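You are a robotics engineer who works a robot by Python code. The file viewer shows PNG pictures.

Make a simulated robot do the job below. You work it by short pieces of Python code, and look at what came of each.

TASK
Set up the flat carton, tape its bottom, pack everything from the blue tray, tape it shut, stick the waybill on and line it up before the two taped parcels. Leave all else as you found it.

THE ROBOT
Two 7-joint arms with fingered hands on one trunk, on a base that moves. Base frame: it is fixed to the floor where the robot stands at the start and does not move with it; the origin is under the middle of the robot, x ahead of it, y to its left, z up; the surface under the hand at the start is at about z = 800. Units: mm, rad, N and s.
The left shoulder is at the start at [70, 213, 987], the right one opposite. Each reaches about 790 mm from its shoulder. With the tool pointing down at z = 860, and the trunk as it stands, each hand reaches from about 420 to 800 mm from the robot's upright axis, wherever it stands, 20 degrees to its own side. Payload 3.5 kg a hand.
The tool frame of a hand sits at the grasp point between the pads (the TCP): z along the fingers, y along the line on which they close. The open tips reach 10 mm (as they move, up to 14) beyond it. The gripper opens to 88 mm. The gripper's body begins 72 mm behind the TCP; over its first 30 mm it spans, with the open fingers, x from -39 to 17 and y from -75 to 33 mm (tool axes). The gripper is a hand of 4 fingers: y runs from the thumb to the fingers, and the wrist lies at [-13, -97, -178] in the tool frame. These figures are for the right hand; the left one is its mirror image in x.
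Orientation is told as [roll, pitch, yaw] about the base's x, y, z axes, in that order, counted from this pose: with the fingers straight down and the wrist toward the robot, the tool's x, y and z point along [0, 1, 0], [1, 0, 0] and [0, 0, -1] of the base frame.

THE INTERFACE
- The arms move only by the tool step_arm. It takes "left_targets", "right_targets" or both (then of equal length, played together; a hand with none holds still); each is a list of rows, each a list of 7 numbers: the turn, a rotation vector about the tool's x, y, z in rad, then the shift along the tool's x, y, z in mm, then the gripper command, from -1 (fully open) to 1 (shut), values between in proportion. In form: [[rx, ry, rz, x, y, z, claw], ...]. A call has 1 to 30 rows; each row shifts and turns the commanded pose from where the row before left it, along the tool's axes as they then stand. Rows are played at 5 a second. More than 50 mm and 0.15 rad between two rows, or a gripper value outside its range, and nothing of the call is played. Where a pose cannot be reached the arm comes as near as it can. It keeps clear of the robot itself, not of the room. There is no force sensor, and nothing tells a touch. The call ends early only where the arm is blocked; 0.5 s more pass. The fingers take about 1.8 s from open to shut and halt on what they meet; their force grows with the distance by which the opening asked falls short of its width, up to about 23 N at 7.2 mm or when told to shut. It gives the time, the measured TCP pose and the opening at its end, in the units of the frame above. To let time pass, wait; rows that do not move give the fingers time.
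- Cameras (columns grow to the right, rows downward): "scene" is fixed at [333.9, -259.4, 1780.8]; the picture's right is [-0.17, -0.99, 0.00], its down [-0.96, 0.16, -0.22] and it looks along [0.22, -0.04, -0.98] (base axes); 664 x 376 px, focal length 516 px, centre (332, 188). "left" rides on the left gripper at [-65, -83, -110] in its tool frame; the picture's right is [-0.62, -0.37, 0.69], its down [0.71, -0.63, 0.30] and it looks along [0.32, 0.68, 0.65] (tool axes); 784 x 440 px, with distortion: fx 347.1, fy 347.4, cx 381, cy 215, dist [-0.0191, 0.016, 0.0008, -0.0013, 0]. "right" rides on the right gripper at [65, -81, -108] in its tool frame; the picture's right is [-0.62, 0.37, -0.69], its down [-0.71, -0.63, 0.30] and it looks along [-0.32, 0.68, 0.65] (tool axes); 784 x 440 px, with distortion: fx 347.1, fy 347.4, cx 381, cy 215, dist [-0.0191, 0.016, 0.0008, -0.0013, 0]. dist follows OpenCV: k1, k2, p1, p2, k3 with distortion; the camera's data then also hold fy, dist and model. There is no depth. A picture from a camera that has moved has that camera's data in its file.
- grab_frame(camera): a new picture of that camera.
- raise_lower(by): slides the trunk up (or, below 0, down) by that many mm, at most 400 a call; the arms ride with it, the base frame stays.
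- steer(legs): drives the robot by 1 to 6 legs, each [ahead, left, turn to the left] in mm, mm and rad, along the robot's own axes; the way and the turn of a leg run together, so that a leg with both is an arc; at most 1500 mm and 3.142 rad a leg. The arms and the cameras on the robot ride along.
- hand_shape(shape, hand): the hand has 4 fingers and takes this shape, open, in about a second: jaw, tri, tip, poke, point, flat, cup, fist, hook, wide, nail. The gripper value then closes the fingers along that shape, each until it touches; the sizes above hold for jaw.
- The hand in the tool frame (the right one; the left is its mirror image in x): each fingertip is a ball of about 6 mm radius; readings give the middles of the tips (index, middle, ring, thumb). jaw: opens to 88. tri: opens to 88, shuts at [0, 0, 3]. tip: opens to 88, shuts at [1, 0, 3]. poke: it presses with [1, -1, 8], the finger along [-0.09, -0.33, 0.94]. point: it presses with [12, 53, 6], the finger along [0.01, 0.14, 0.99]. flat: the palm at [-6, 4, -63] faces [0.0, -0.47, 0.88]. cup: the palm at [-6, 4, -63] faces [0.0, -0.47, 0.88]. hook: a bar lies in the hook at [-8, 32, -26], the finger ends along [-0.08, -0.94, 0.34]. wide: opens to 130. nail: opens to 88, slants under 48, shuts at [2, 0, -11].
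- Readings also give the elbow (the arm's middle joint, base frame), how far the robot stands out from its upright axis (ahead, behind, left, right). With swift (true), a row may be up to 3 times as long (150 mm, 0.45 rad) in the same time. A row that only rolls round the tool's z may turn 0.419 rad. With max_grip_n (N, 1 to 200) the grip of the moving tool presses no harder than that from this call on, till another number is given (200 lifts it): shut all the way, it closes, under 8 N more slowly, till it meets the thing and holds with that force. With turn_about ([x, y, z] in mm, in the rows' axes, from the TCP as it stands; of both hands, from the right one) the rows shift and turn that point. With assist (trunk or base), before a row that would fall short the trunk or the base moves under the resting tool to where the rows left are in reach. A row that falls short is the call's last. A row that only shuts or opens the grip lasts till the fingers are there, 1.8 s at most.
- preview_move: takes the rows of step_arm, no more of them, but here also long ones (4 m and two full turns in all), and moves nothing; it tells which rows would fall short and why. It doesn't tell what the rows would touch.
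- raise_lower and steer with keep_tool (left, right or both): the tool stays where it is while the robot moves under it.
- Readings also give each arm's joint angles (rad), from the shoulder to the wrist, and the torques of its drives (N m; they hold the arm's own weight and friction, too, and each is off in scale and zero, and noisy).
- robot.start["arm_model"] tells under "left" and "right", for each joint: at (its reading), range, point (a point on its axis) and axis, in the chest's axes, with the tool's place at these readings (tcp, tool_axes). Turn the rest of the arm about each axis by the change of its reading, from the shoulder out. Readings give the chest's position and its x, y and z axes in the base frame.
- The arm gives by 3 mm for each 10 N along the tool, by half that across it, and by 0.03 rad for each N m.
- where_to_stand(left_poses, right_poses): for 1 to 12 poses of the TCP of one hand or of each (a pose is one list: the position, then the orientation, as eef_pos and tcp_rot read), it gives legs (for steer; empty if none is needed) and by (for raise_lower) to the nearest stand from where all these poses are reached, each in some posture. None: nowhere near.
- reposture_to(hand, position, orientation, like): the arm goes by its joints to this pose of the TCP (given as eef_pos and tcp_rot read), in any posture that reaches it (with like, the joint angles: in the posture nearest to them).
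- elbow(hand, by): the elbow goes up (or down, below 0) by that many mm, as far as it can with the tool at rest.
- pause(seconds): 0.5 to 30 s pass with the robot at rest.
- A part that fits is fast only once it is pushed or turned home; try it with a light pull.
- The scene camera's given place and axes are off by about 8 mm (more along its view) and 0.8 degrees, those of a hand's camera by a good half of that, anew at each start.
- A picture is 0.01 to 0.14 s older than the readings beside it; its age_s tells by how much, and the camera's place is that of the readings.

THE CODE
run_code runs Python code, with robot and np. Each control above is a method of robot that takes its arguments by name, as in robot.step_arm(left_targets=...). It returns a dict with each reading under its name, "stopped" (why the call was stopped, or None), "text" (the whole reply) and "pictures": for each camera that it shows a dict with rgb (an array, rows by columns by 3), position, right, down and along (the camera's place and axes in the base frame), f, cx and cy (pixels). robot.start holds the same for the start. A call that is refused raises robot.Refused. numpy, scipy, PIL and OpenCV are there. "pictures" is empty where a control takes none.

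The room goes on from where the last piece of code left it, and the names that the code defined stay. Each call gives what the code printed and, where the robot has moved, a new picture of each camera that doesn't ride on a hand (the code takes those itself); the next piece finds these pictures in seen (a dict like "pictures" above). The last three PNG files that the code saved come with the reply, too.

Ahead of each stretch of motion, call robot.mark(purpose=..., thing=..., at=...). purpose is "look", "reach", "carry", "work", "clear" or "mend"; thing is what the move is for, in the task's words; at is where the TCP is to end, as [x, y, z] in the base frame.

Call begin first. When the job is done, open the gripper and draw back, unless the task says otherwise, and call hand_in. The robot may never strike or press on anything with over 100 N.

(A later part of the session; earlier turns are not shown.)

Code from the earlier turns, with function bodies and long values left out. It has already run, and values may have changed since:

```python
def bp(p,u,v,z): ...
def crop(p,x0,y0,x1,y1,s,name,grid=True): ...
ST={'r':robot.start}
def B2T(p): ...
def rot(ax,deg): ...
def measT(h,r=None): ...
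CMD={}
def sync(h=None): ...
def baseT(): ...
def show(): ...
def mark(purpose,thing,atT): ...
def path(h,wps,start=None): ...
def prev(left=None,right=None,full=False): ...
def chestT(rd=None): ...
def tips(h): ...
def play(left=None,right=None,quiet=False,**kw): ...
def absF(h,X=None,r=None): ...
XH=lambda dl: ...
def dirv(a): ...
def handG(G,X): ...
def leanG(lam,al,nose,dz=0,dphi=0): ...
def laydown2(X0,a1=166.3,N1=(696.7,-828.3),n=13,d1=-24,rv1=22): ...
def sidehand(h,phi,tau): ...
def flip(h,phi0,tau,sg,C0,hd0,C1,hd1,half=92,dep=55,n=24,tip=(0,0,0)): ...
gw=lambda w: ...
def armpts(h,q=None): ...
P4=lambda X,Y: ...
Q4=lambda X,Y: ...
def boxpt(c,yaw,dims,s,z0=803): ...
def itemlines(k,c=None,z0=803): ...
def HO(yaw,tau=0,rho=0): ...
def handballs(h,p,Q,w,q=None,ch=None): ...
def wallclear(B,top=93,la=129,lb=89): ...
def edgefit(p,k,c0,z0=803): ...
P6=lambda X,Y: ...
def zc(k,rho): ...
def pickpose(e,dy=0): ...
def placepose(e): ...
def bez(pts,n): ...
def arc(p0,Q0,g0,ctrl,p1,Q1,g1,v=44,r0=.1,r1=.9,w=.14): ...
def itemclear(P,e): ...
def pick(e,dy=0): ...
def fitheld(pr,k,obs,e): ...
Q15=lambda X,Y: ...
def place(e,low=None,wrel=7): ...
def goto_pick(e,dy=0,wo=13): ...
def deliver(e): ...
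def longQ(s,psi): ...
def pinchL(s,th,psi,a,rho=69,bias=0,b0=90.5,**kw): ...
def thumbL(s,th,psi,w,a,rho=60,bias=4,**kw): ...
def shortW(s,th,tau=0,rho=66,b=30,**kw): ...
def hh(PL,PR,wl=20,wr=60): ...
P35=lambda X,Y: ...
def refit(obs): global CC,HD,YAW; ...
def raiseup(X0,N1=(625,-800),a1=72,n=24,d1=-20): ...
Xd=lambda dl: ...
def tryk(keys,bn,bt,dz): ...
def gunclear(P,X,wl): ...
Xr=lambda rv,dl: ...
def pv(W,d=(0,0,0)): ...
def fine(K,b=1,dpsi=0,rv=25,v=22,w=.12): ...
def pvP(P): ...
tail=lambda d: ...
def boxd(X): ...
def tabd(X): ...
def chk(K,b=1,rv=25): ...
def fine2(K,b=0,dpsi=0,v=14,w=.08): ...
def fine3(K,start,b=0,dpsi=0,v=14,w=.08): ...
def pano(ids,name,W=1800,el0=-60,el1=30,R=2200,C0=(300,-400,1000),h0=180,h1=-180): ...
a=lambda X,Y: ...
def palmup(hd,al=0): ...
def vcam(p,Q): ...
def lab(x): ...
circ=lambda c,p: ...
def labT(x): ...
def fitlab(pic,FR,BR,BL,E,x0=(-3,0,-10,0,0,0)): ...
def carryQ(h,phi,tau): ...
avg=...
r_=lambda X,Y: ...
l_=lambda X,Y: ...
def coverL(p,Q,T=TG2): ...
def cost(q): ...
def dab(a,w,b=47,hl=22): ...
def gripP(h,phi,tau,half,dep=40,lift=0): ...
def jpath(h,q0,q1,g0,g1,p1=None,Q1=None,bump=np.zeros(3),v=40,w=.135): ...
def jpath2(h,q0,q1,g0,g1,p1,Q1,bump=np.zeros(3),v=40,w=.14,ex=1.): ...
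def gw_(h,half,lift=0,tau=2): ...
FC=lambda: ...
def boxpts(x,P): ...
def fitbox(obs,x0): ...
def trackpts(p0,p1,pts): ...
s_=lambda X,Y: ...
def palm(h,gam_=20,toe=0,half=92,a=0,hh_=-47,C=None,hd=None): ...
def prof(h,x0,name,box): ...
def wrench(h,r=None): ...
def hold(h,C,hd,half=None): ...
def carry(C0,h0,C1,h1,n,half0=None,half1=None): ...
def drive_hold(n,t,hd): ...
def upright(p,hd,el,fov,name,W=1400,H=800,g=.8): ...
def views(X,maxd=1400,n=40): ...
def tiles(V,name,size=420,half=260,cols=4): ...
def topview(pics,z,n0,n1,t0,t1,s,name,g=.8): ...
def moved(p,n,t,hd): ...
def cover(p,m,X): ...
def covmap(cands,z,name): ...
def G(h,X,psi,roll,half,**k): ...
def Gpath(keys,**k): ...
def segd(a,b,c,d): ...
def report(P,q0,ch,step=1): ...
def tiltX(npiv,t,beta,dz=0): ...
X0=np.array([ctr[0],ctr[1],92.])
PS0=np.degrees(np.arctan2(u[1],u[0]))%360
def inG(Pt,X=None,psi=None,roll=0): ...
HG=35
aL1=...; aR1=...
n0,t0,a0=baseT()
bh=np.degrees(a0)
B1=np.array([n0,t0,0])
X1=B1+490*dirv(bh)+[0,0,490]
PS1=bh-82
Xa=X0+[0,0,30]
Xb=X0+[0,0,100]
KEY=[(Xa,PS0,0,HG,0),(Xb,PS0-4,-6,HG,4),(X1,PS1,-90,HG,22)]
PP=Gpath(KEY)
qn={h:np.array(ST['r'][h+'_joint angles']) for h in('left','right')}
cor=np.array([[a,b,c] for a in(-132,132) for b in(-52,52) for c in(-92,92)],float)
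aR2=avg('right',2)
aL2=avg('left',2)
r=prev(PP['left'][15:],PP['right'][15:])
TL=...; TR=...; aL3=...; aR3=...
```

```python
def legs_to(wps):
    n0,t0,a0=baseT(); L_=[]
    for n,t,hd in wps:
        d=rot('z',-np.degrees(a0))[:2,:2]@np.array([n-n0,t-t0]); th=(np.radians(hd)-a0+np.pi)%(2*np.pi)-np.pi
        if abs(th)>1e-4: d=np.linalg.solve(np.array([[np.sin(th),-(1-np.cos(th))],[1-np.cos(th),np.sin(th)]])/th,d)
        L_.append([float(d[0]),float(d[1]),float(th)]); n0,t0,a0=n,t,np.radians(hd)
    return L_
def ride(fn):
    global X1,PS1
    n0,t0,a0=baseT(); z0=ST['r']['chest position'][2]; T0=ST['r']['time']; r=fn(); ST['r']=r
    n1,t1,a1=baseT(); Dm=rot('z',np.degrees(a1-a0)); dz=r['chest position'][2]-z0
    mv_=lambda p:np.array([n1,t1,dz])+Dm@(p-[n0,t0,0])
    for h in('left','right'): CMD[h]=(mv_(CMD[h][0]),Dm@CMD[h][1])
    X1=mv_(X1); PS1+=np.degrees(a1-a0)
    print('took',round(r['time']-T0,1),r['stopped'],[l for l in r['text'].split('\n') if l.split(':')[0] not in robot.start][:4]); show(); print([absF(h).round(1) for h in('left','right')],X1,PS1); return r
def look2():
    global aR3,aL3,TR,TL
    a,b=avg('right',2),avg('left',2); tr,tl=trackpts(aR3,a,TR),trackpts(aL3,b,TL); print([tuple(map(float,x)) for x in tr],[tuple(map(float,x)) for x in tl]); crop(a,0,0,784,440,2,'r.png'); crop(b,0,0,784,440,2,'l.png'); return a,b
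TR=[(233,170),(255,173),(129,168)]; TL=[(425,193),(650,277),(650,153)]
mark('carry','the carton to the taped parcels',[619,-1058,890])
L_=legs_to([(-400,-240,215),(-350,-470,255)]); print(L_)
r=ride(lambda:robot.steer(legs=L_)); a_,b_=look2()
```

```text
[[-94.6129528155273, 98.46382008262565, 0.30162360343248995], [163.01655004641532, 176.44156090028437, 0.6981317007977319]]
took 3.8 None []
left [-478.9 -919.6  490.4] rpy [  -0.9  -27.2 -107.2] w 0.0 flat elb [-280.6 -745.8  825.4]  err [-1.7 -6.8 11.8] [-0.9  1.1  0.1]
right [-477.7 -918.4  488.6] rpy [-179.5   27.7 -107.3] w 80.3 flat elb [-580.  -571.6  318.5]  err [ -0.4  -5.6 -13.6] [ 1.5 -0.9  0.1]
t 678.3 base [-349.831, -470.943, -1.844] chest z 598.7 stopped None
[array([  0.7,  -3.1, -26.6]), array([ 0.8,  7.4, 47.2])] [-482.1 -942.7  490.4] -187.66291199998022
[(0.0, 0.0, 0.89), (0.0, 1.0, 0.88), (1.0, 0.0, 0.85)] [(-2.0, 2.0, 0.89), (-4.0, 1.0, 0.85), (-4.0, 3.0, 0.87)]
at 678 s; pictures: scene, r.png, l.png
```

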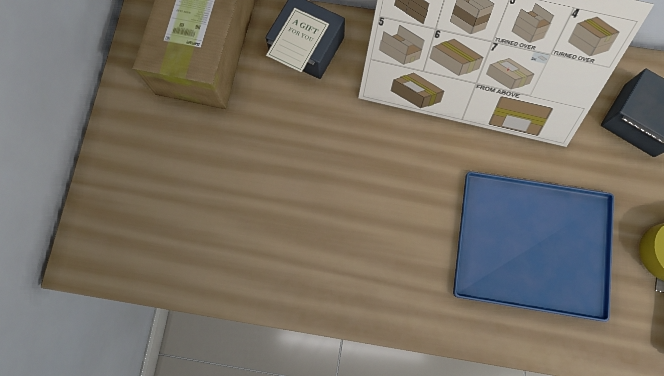

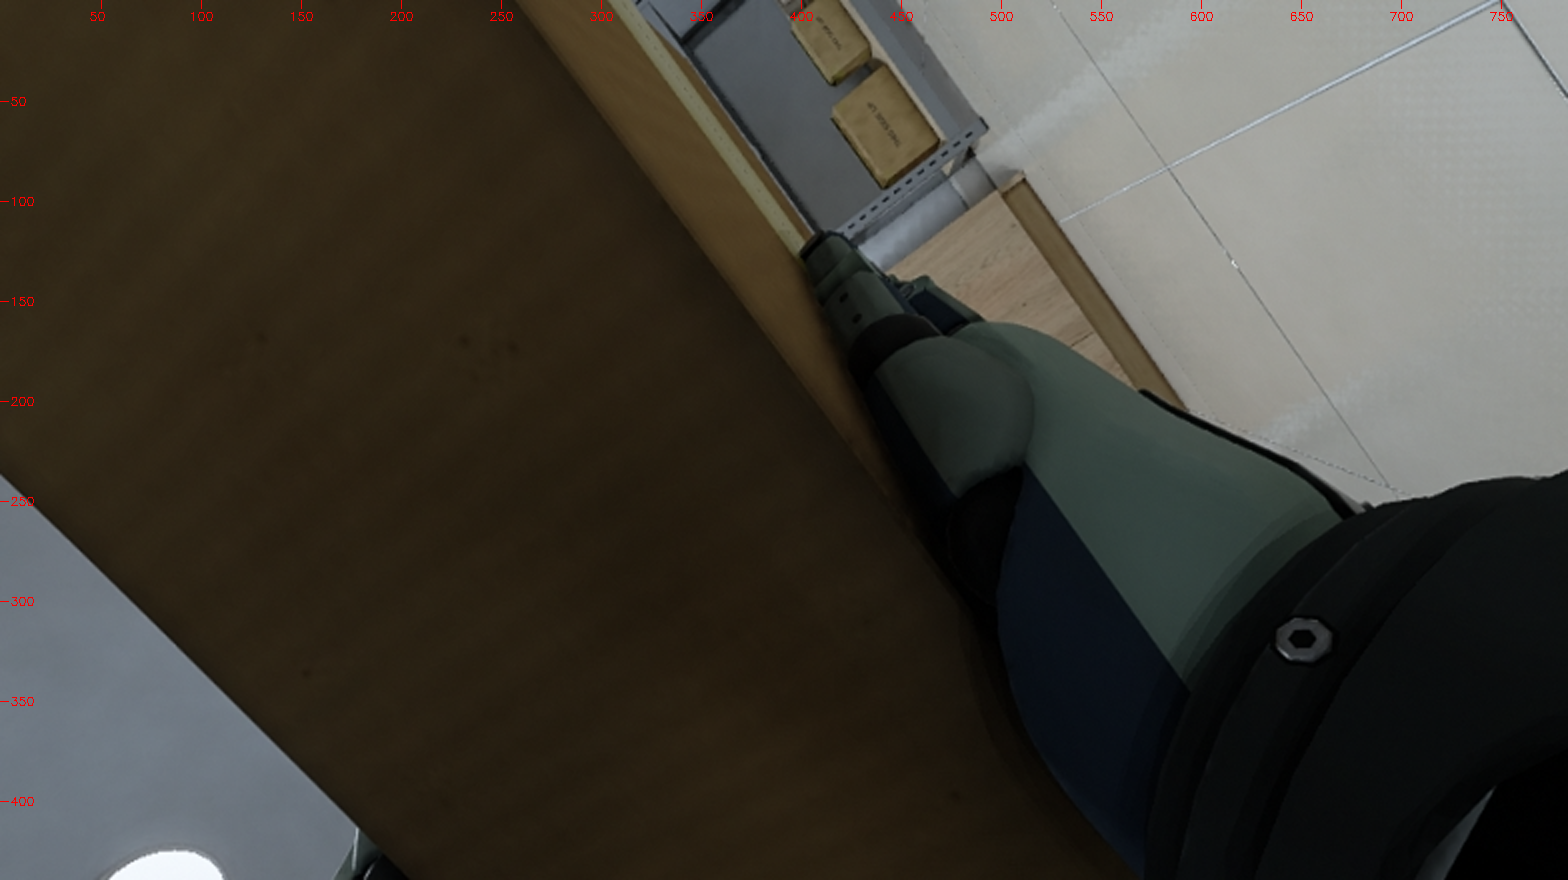

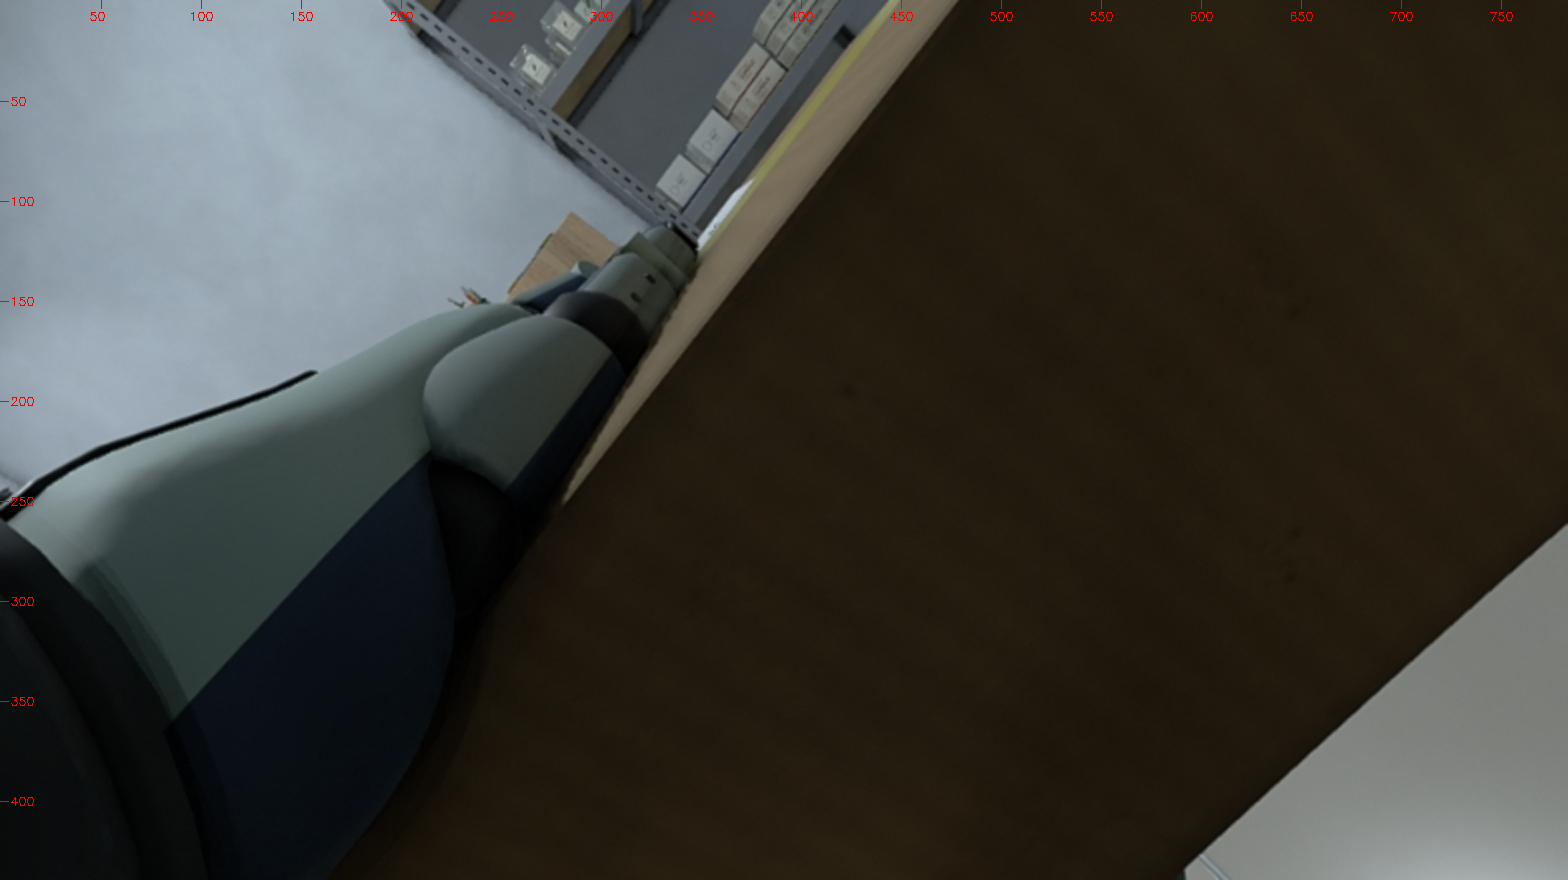

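```python
aR3,aL3=a_,b_; TL=[(423,195),(646,278),(646,156)]
L_=legs_to([(-330,-660,288),(-320,-830,320)]); print(L_)
r=ride(lambda:robot.steer(legs=L_)); a_,b_=look2()
```

```text
[[192.17415623134332, 16.203082373374066, 0.587528650208764], [148.45021629024689, -87.91054534172459, 0.5585053606381853]]
took 7.5 None []
left [    7.  -1147.6   492.5] rpy [ -1.1 -27.2 -44.4] w 0.0 flat elb [ -50.6 -895.9  826.2]  err [ 1.9 -6.5 14.6] [-1.5 -0.2 -0.1]
right [    4.9 -1147.8   487.6] rpy [-179.3   28.6  -44.8] w 80.3 flat elb [ -346.6 -1075.4   314.7]  err [ -0.3  -6.7 -13.9] [ 2.2  1.4 -0.3]
t 685.8 base [-330.204, -826.44, -0.746] chest z 598.0 stopped None
[array([ 1.9,  0.5, -0.7]), array([-2.1,  1.1, 14.2])] [   29.6 -1159.1   489.7] -124.75214609461582
[(-12.0, -13.0, 0.89), (-12.0, -13.0, 0.88), (-11.0, -16.0, 0.81)] [(27.0, -17.0, 0.87), (22.0, -7.0, 0.82), (25.0, -10.0, 0.85)]
at 686 s; pictures: scene, r.png, l.png
```

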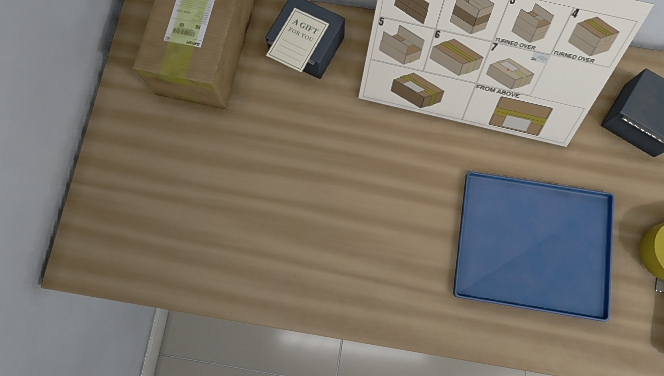

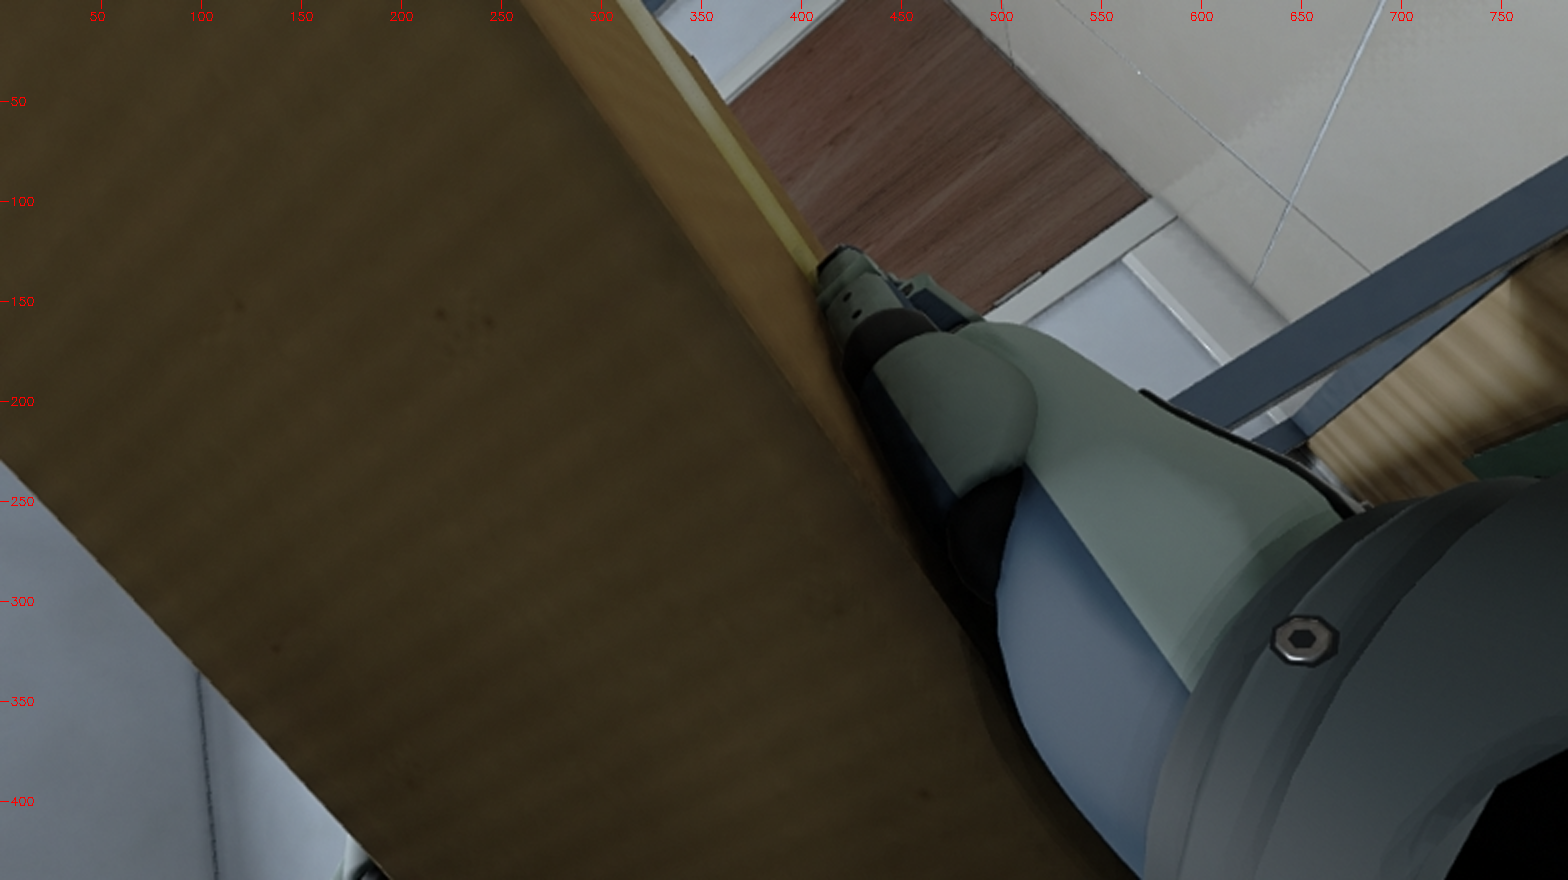

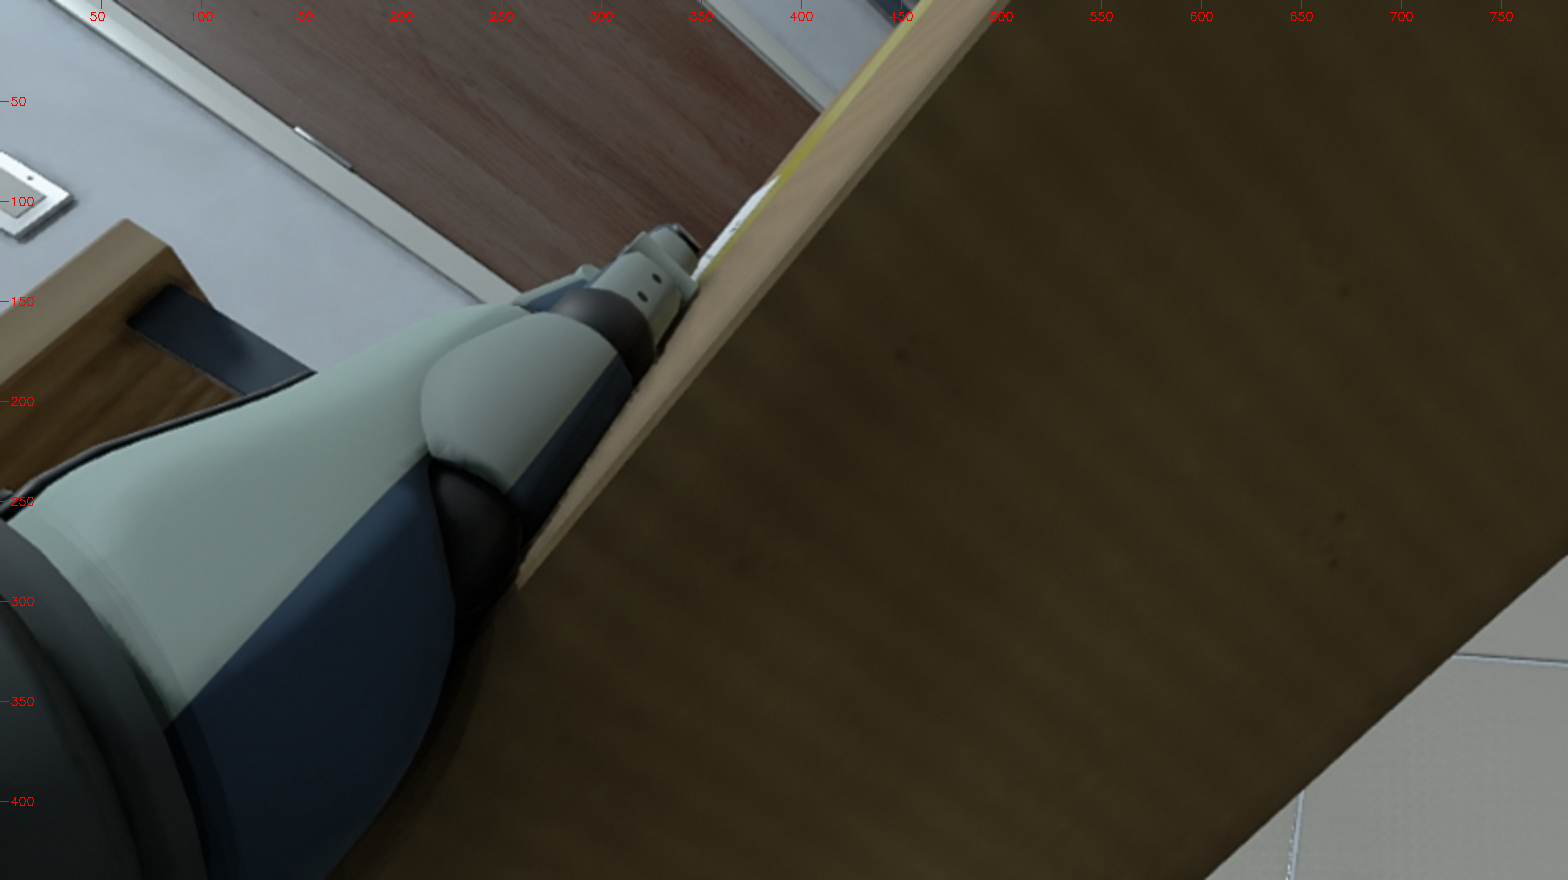

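```python
def resqueeze(half=38):
    global X1,PS1
    e=np.mean([measT(h)[0]-CMD[h][0] for h in('left','right')],0); X1=X1+[e[0],e[1],0]; sync()
    P={h:path(h,[dict(p=G(h,X1,PS1,-90,half)[0],R=G(h,X1,PS1,-90,half)[1],n=2)]) for h in('left','right')}
    print([(P[h][-1][0]-CMD[h][0]).round(1) for h in P]); play(P['left'],P['right']); print([absF(h).round(1) for h in P])
resqueeze(); a_,b_=look2()
```

```text
[array([ -1.1,  -0.1, -11.6]), array([ 1.1,  0.1, 10.9])]
left [    7.2 -1147.7   489.5] rpy [ -0.6 -26.8 -44.4] w 0.0 flat elb [ -54.1 -895.8  822.1]  err [ 1.2 -0.   8.6] [-0.9 -0.2  0.1]
right [    5.6 -1146.5   487.7] rpy [-179.6   27.2  -44.4] w 0.0 flat elb [ -344.8 -1079.7   313.9]  err [ -0.4   1.2 -10.8] [1.1 0.6 0.2]
t 686.7 base [-330.172, -826.535, -0.746] chest z 598.0 stopped None
[array([  0. ,   0.7, -16.2]), array([-3.3,  3.8, 37.3])]
[(-4.0, -15.0, 0.88), (-4.0, -15.0, 0.88), (-2.0, -19.0, 0.79)] [(16.0, -15.0, 0.89), (8.0, -8.0, 0.82), (12.0, -8.0, 0.84)]
at 687 s; pictures: scene, r.png, l.png
```

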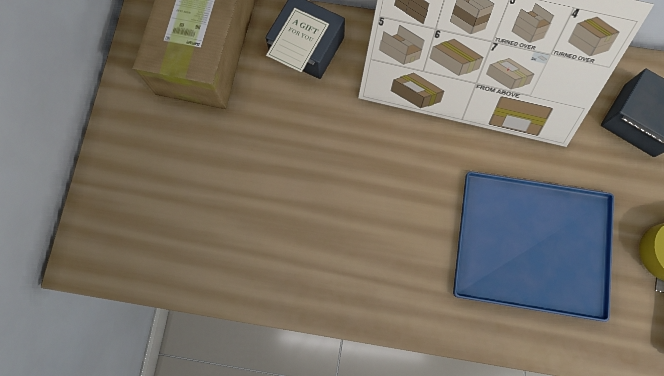

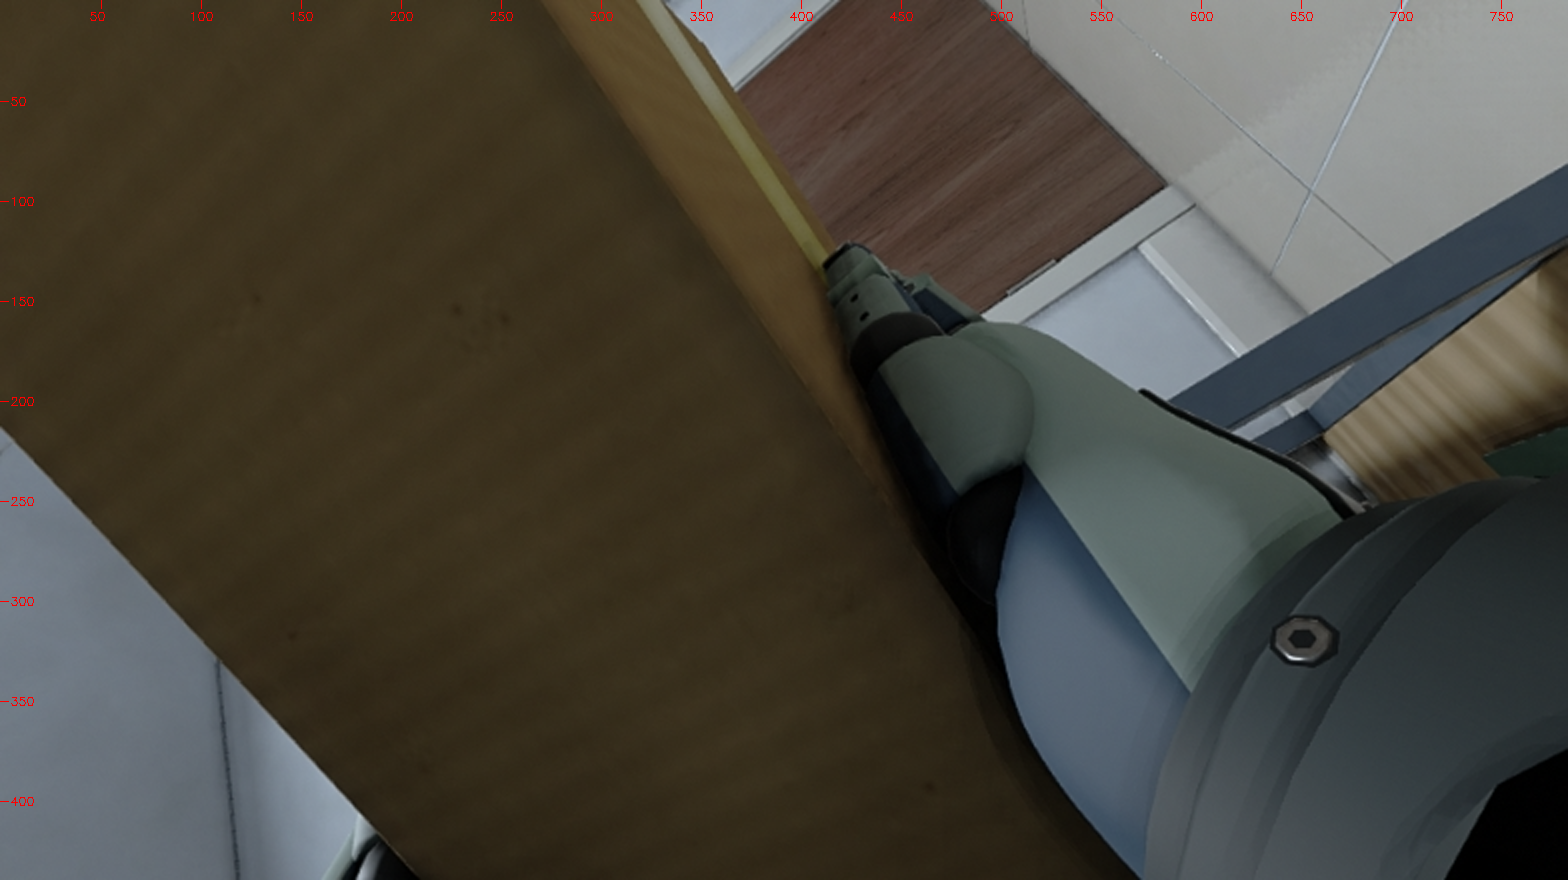

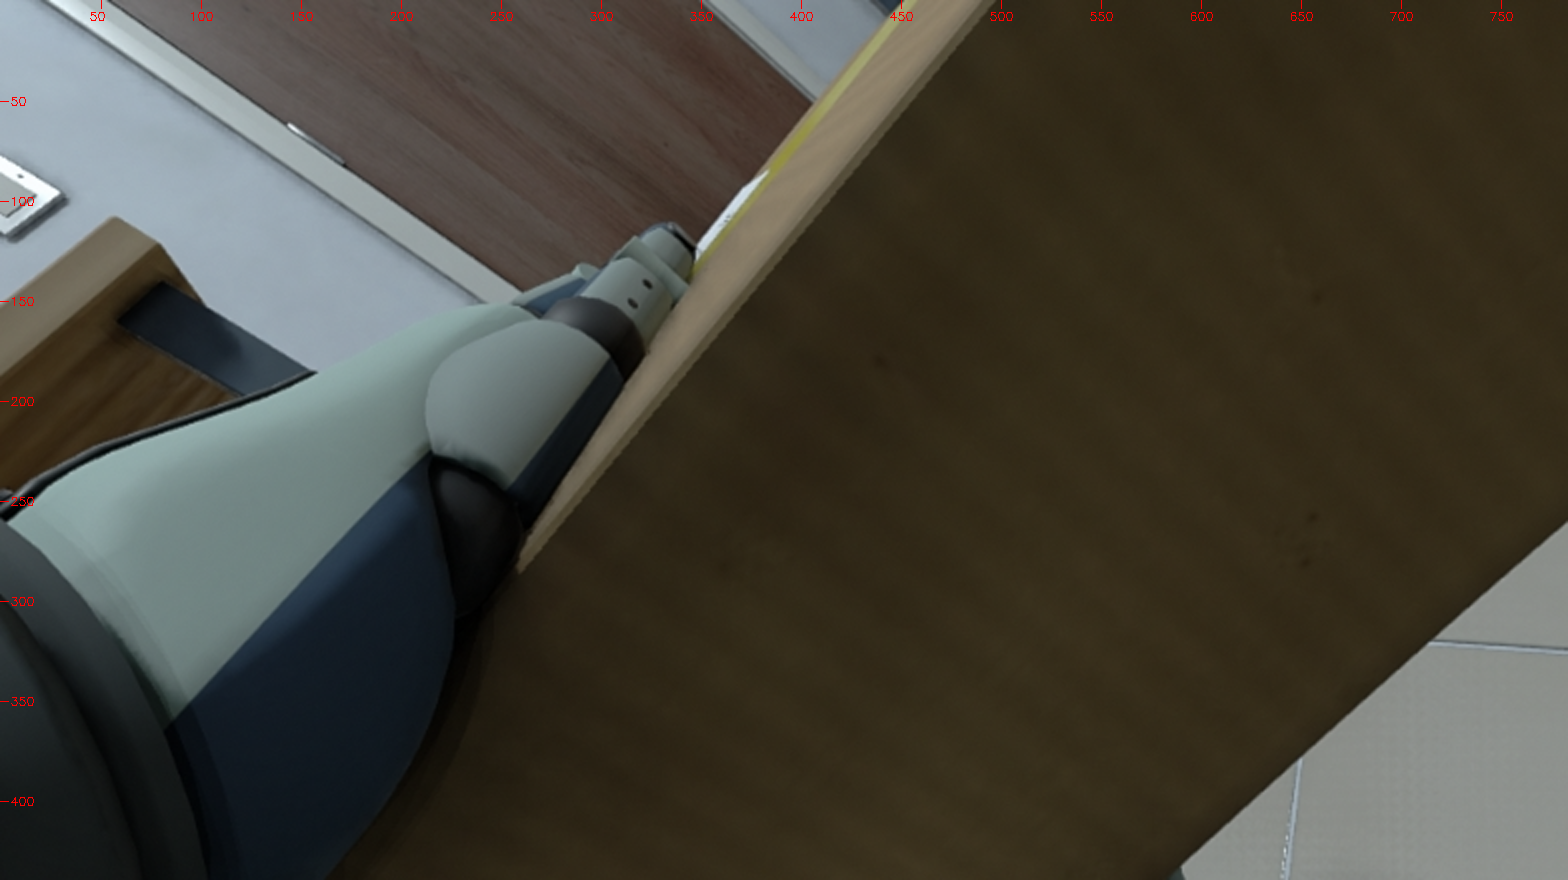

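```python
aR3,aL3=a_,b_; TR=[(229,155),(251,158),(127,149)]; TL=[(439,180),(654,270),(658,148)]
L_=legs_to([(-320,-950,358)]); print(L_)
r=ride(lambda:robot.steer(legs=L_)); a_,b_=look2()
```

```text
[[57.6138844670057, -112.6562754316185, 0.7112591266047943]]
took 3.0 None []
left [ 143.8 -974.5  490.2] rpy [ -0.2 -27.4  -3.9] w 80.8 flat elb [ -67.8 -824.   824.5]  err [0.5 5.1 9.3] [-0.3 -1.4  0.4]
right [ 144.  -972.2  489.2] rpy [-179.6   27.6   -3.8] w 80.6 flat elb [ -167.6 -1149.6   317.6]  err [ 0.8  7.4 -9.3] [0.4 1.5 0.5]
t 689.7 base [-320.839, -952.393, -0.042] chest z 598.0 stopped None
[array([  0.8,  -0. , -20.2]), array([-6.4,  0.9, 39.2])] [ 173.5 -977.5  489.7] -84.41591731740587
[(0.0, -1.0, 0.8), (0.0, -1.0, 0.83), (-2.0, -2.0, 0.78)] [(3.0, -2.0, 0.88), (5.0, 0.0, 0.82), (5.0, -2.0, 0.87)]
at 690 s; pictures: scene, r.png, l.png
```

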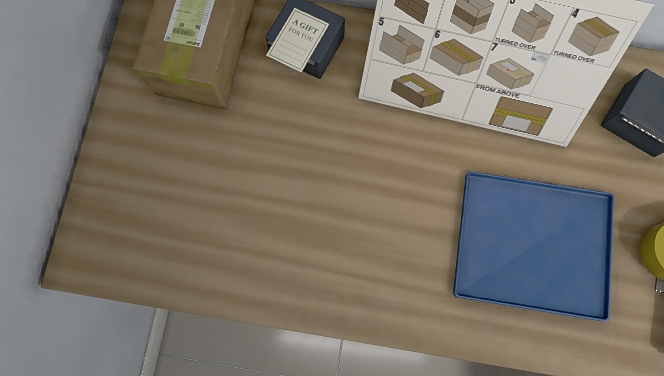

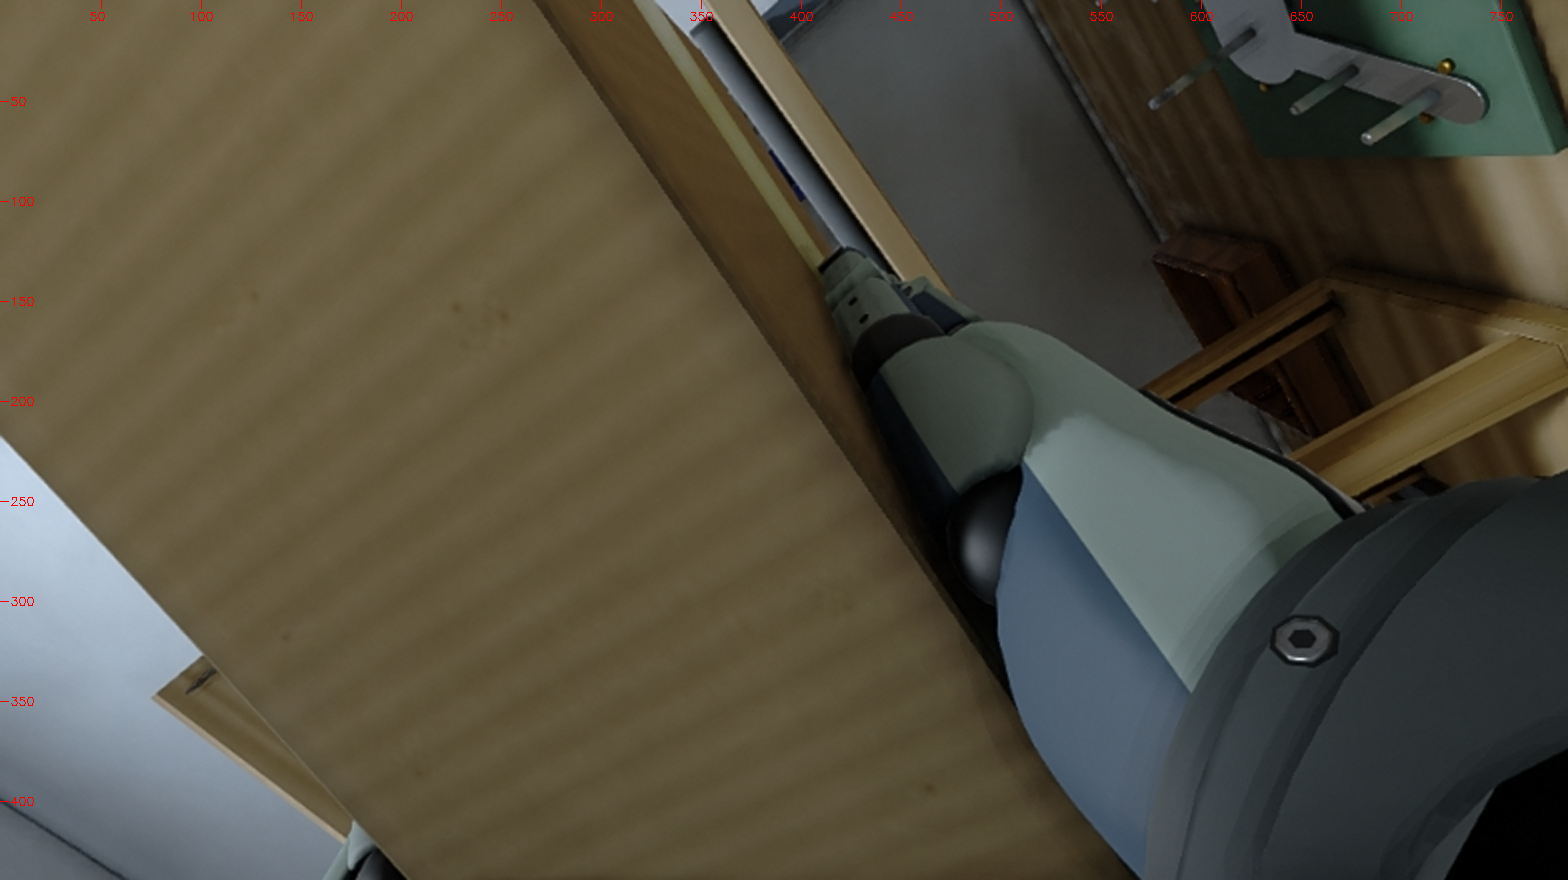

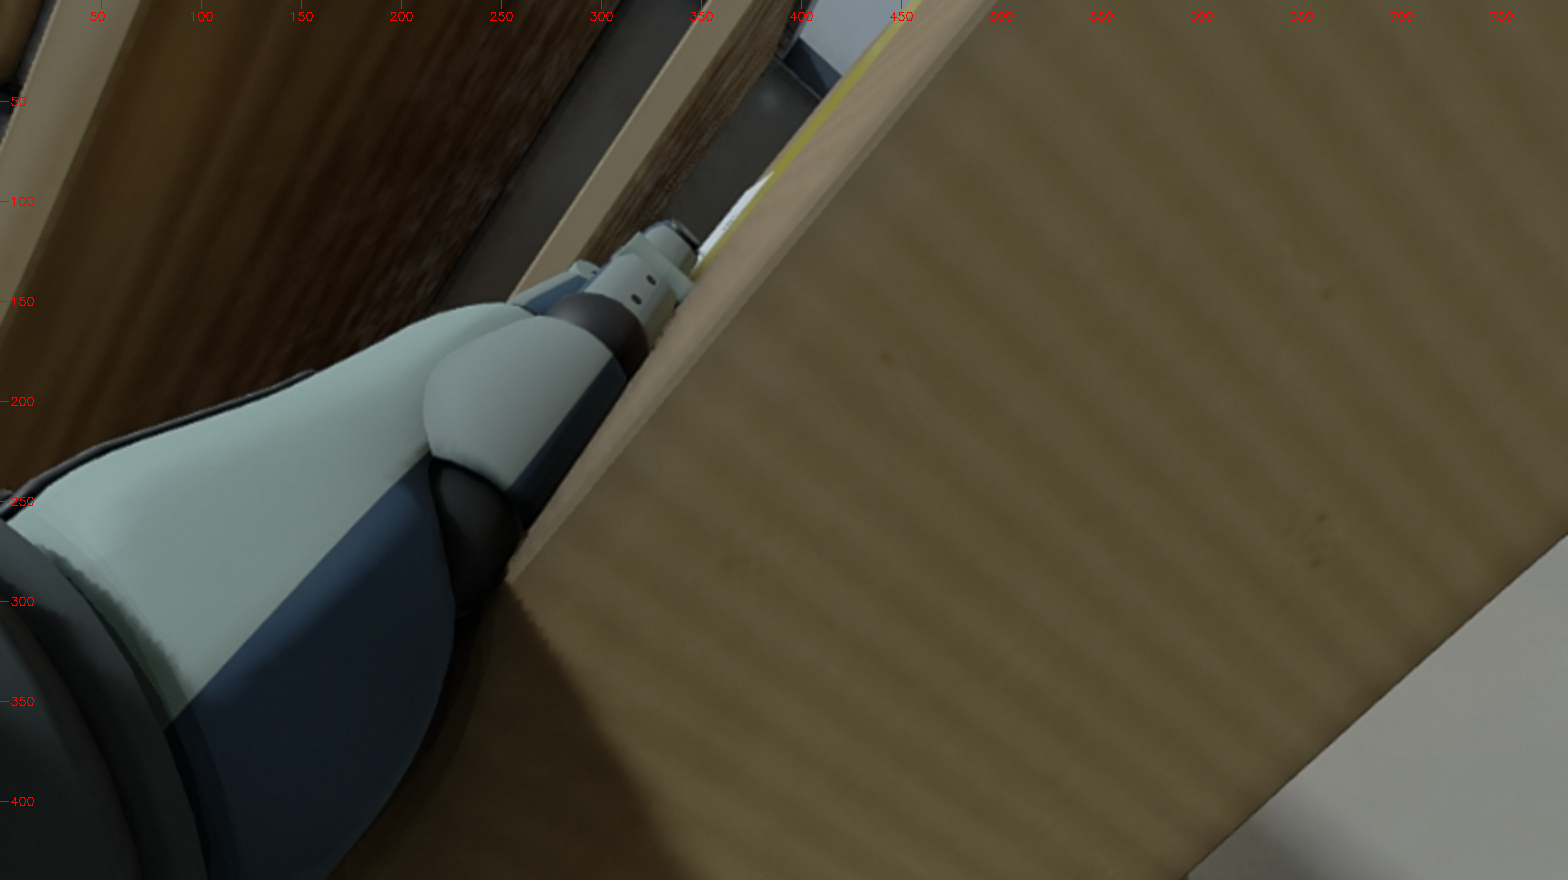

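```python
def internal():
    r=robot.preview_move(left_targets=[[0,0,0,0,0,0,-1]],right_targets=[[0,0,0,0,0,0,-1]]); out={}
    for h in('left','right'):
        l=[x for x in r['text'].split('\n') if x.startswith(h+' fingertips')][0]; Pt=np.array([B2T(p) for p in eval(l.split(':')[-1])]); out[h]=(Pt-tips(h)).mean(0).round(1)
    return out
print(internal())
```

```text
{'left': array([1.5, 0.8, 0.4]), 'right': array([-0.4, -1.2, -1.1])}
at 690 s; pictures: scene
```

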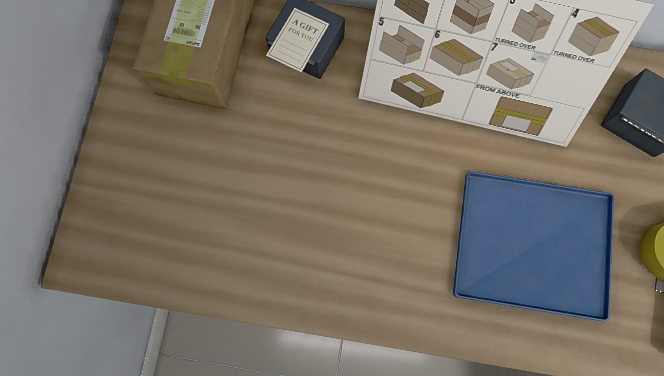

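```python
aR3,aL3=a_,b_; TR=[(229,154),(251,157),(126,147)]; TL=[(442,178),(659,270),(663,146)]
def resqueeze(half=38):
    global X1
    it=internal()
    if abs(it['left'][2]-it['right'][2])>8: print('squeeze still commanded',it); return
    e=np.mean([measT(h)[0]-CMD[h][0] for h in('left','right')],0); X1=X1+[e[0],e[1],0]; sync()
    P={h:path(h,[dict(p=G(h,X1,PS1,-90,half)[0],R=G(h,X1,PS1,-90,half)[1],n=1)]) for h in('left','right')}
    print([(P[h][-1][0]-CMD[h][0]).round(1) for h in P]); play(P['left'],P['right'],quiet=True); print([absF(h).round(1) for h in P])
resqueeze()
r=ride(lambda:robot.raise_lower(by=400)); print(internal()); a_,b_=look2()
```

```text
[array([ 0.1,  1.2, -9.3]), array([-0.1, -1.2,  9.3])]
[array([  1.3,  -0.3, -20.5]), array([-6.8,  0.4, 38.1])]
took 5.5 None []
left [ 147.7 -973.2  890.4] rpy [ -0.3 -27.5  -4.1] w 0.2 flat elb [ -67.3 -820.3 1226.4]  err [3.7 0.2 9.7] [-0.4 -1.5  0.1]
right [ 145.5 -973.8  888.8] rpy [-179.6   27.6   -4. ] w 80.6 flat elb [ -168.9 -1148.1   719.5]  err [ 1.6 -0.4 -9.5] [0.5 1.6 0.2]
t 695.9 base [-320.806, -952.487, -0.042] chest z 997.8 stopped None
[array([  0.2,   0.7, -17.8]), array([-5.8,  0.3, 40. ])] [ 174.2 -971.2  889.5] -84.41591731740587
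{'left': array([ -1.2,  -0.3, -10.3]), 'right': array([-0.4, -0.8, 11.6])}
[(0.0, 3.0, 0.93), (-1.0, 2.0, 0.93), (1.0, 5.0, 0.92)] [(-1.0, -3.0, 0.92), (6.0, -5.0, 0.9), (4.0, -8.0, 0.92)]
at 696 s; pictures: scene, r.png, l.png
```

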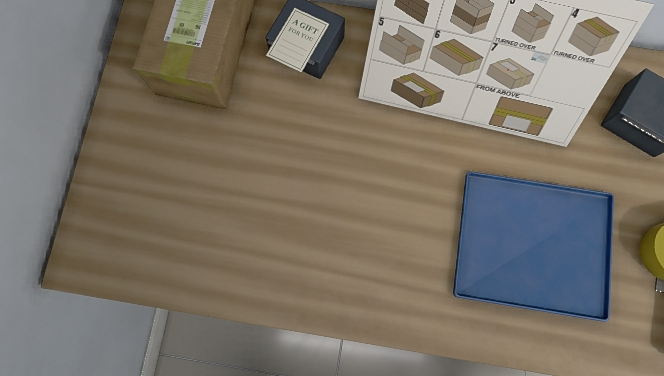

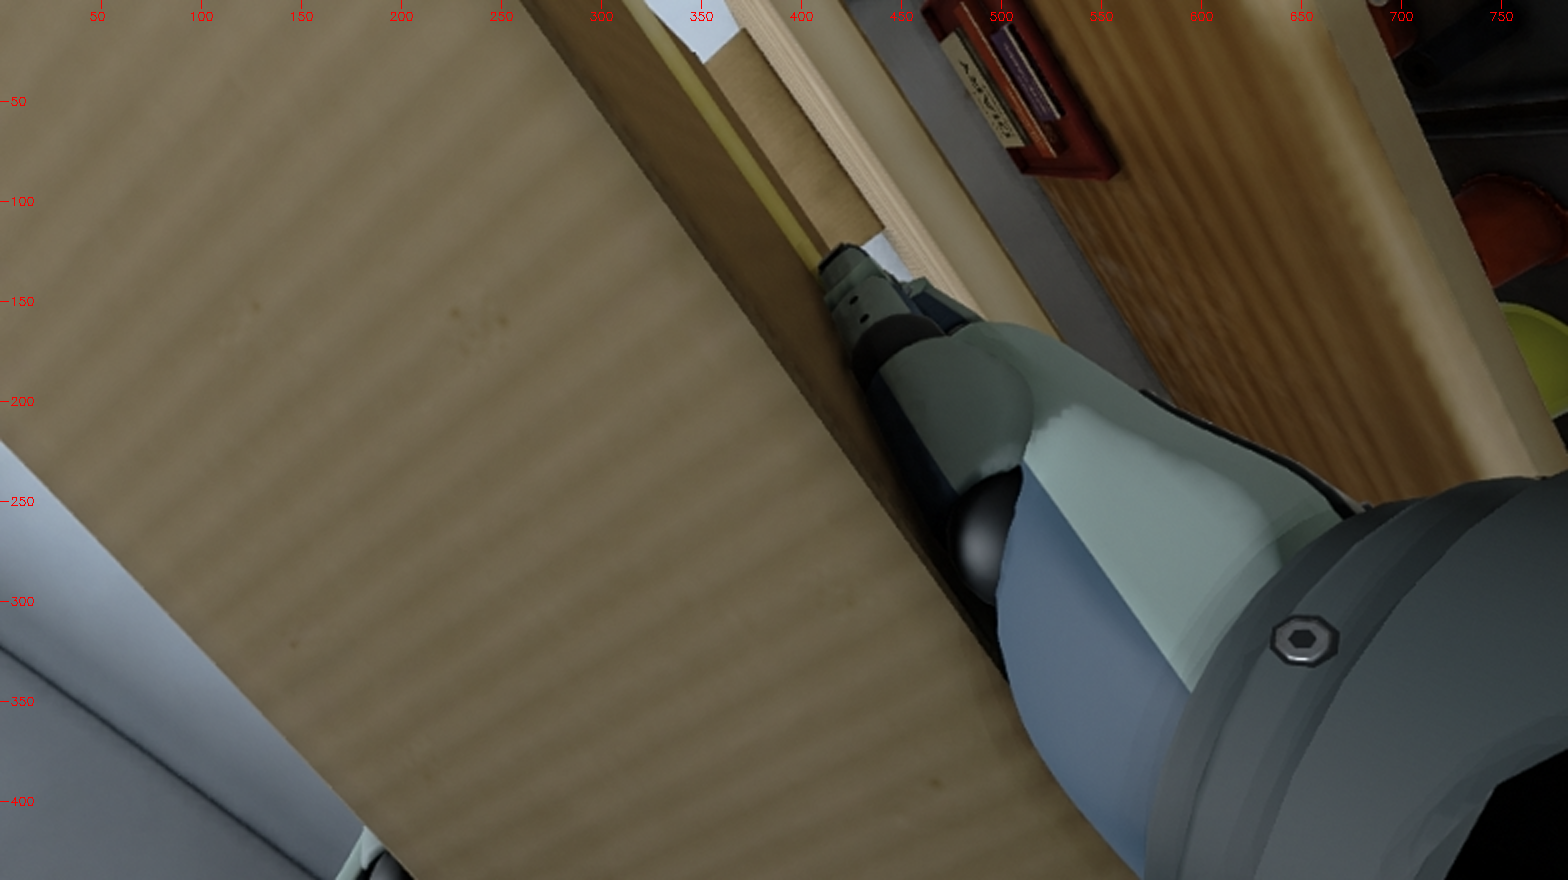

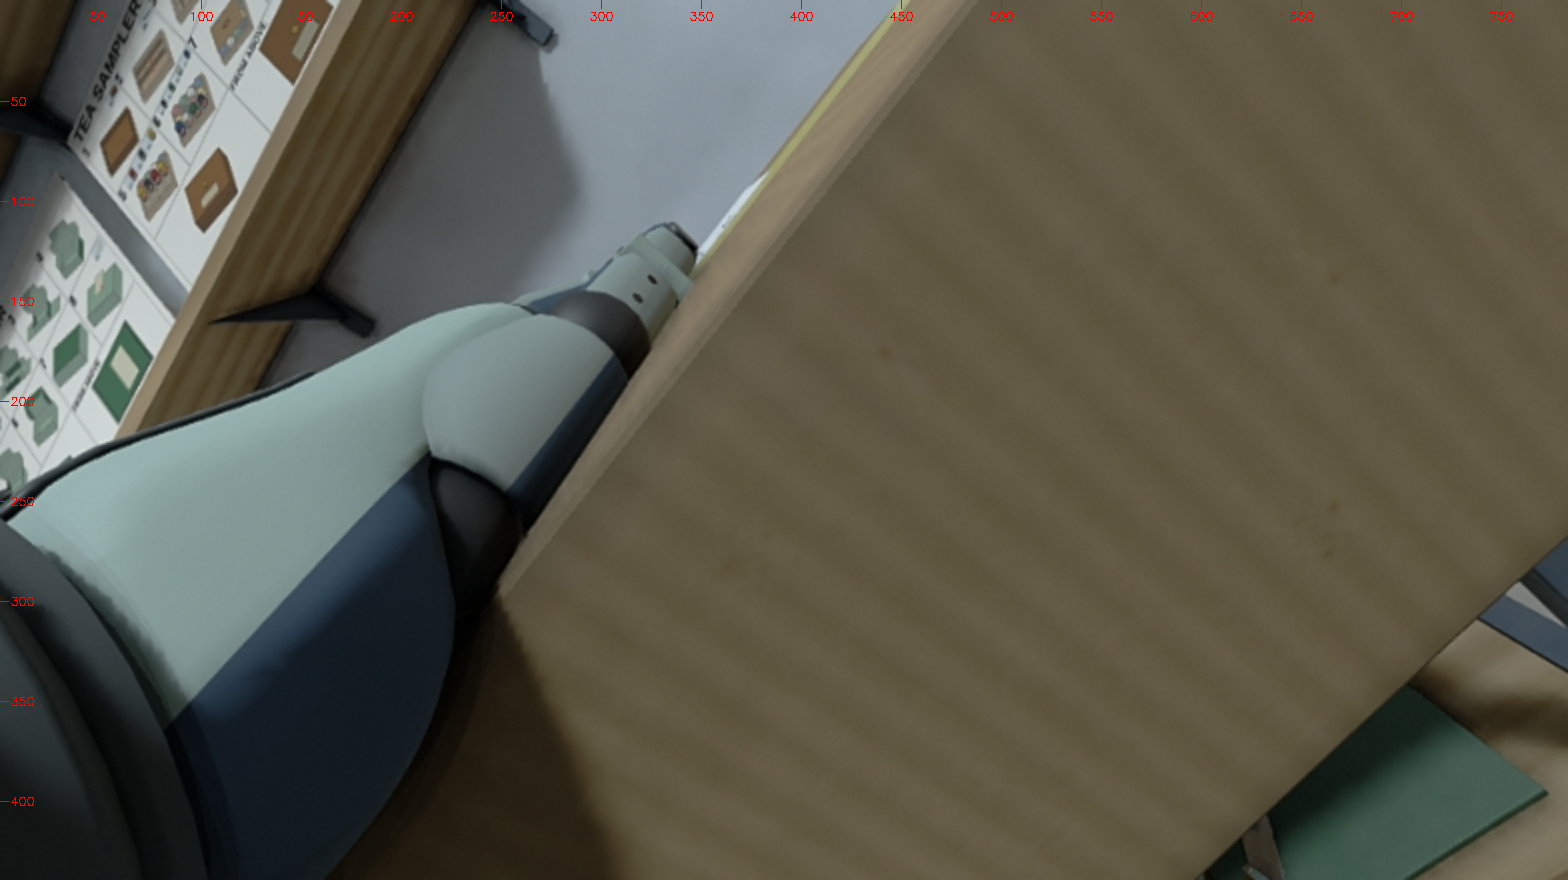

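```python
def onplane(p,u,v,ax,val):
    a=np.array(p['position'],float); d=bp(p,u,v,p['position'][2]-100); d2=bp(p,u,v,p['position'][2]+100); d=d-a
    if d@p['along']<0: d=-d
    return a+d*(val-a[ax])/d[ax]
print(a_['position'],[onplane(a_,u,v,0,740).round() for u,v in[(372.5,14.5),(442,115.5),(352.5,31)]])
aR3,aL3=a_,b_; TR=[(228,157),(250,160),(127,152)]; TL=[(441,175),(665,265),(667,138)]
r=ride(lambda:robot.raise_lower(by=165)); print(internal()); a_,b_=look2()
```

```text
[    9.7 -1032.    825.2] [array([  740., -1159.,   803.]), array([ 740., -931.,  805.]), array([  740., -1161.,   850.])]
took 2.6 None []
left [ 147.5 -973.7 1055.4] rpy [ -0.4 -27.5  -4.1] w 80.6 flat elb [ -65.6 -818.4 1389.1]  err [ 3.6 -0.4  9.8] [-0.5 -1.5  0.2]
right [ 145.3 -974.2 1054. ] rpy [-179.6   27.8   -4.1] w 0.0 flat elb [ -169.9 -1149.9   881.4]  err [ 1.4 -0.9 -9.2] [0.5 1.8 0.1]
t 698.5 base [-320.806, -952.487, -0.042] chest z 1162.7 stopped None
[array([ -0.4,   1.6, -17.5]), array([-7.5, -0.5, 39.5])] [ 174.2 -971.2 1054.4] -84.41591731740587
{'left': array([-1.5,  0.3, -9.8]), 'right': array([ 0.3, -0.4, 11.1])}
[(0.0, 0.0, 0.93), (0.0, 0.0, 0.95), (-1.0, 0.0, 0.93)] [(0.0, 1.0, 0.92), (0.0, 2.0, 0.9), (1.0, 2.0, 0.92)]
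at 698 s; pictures: scene, r.png, l.png
```

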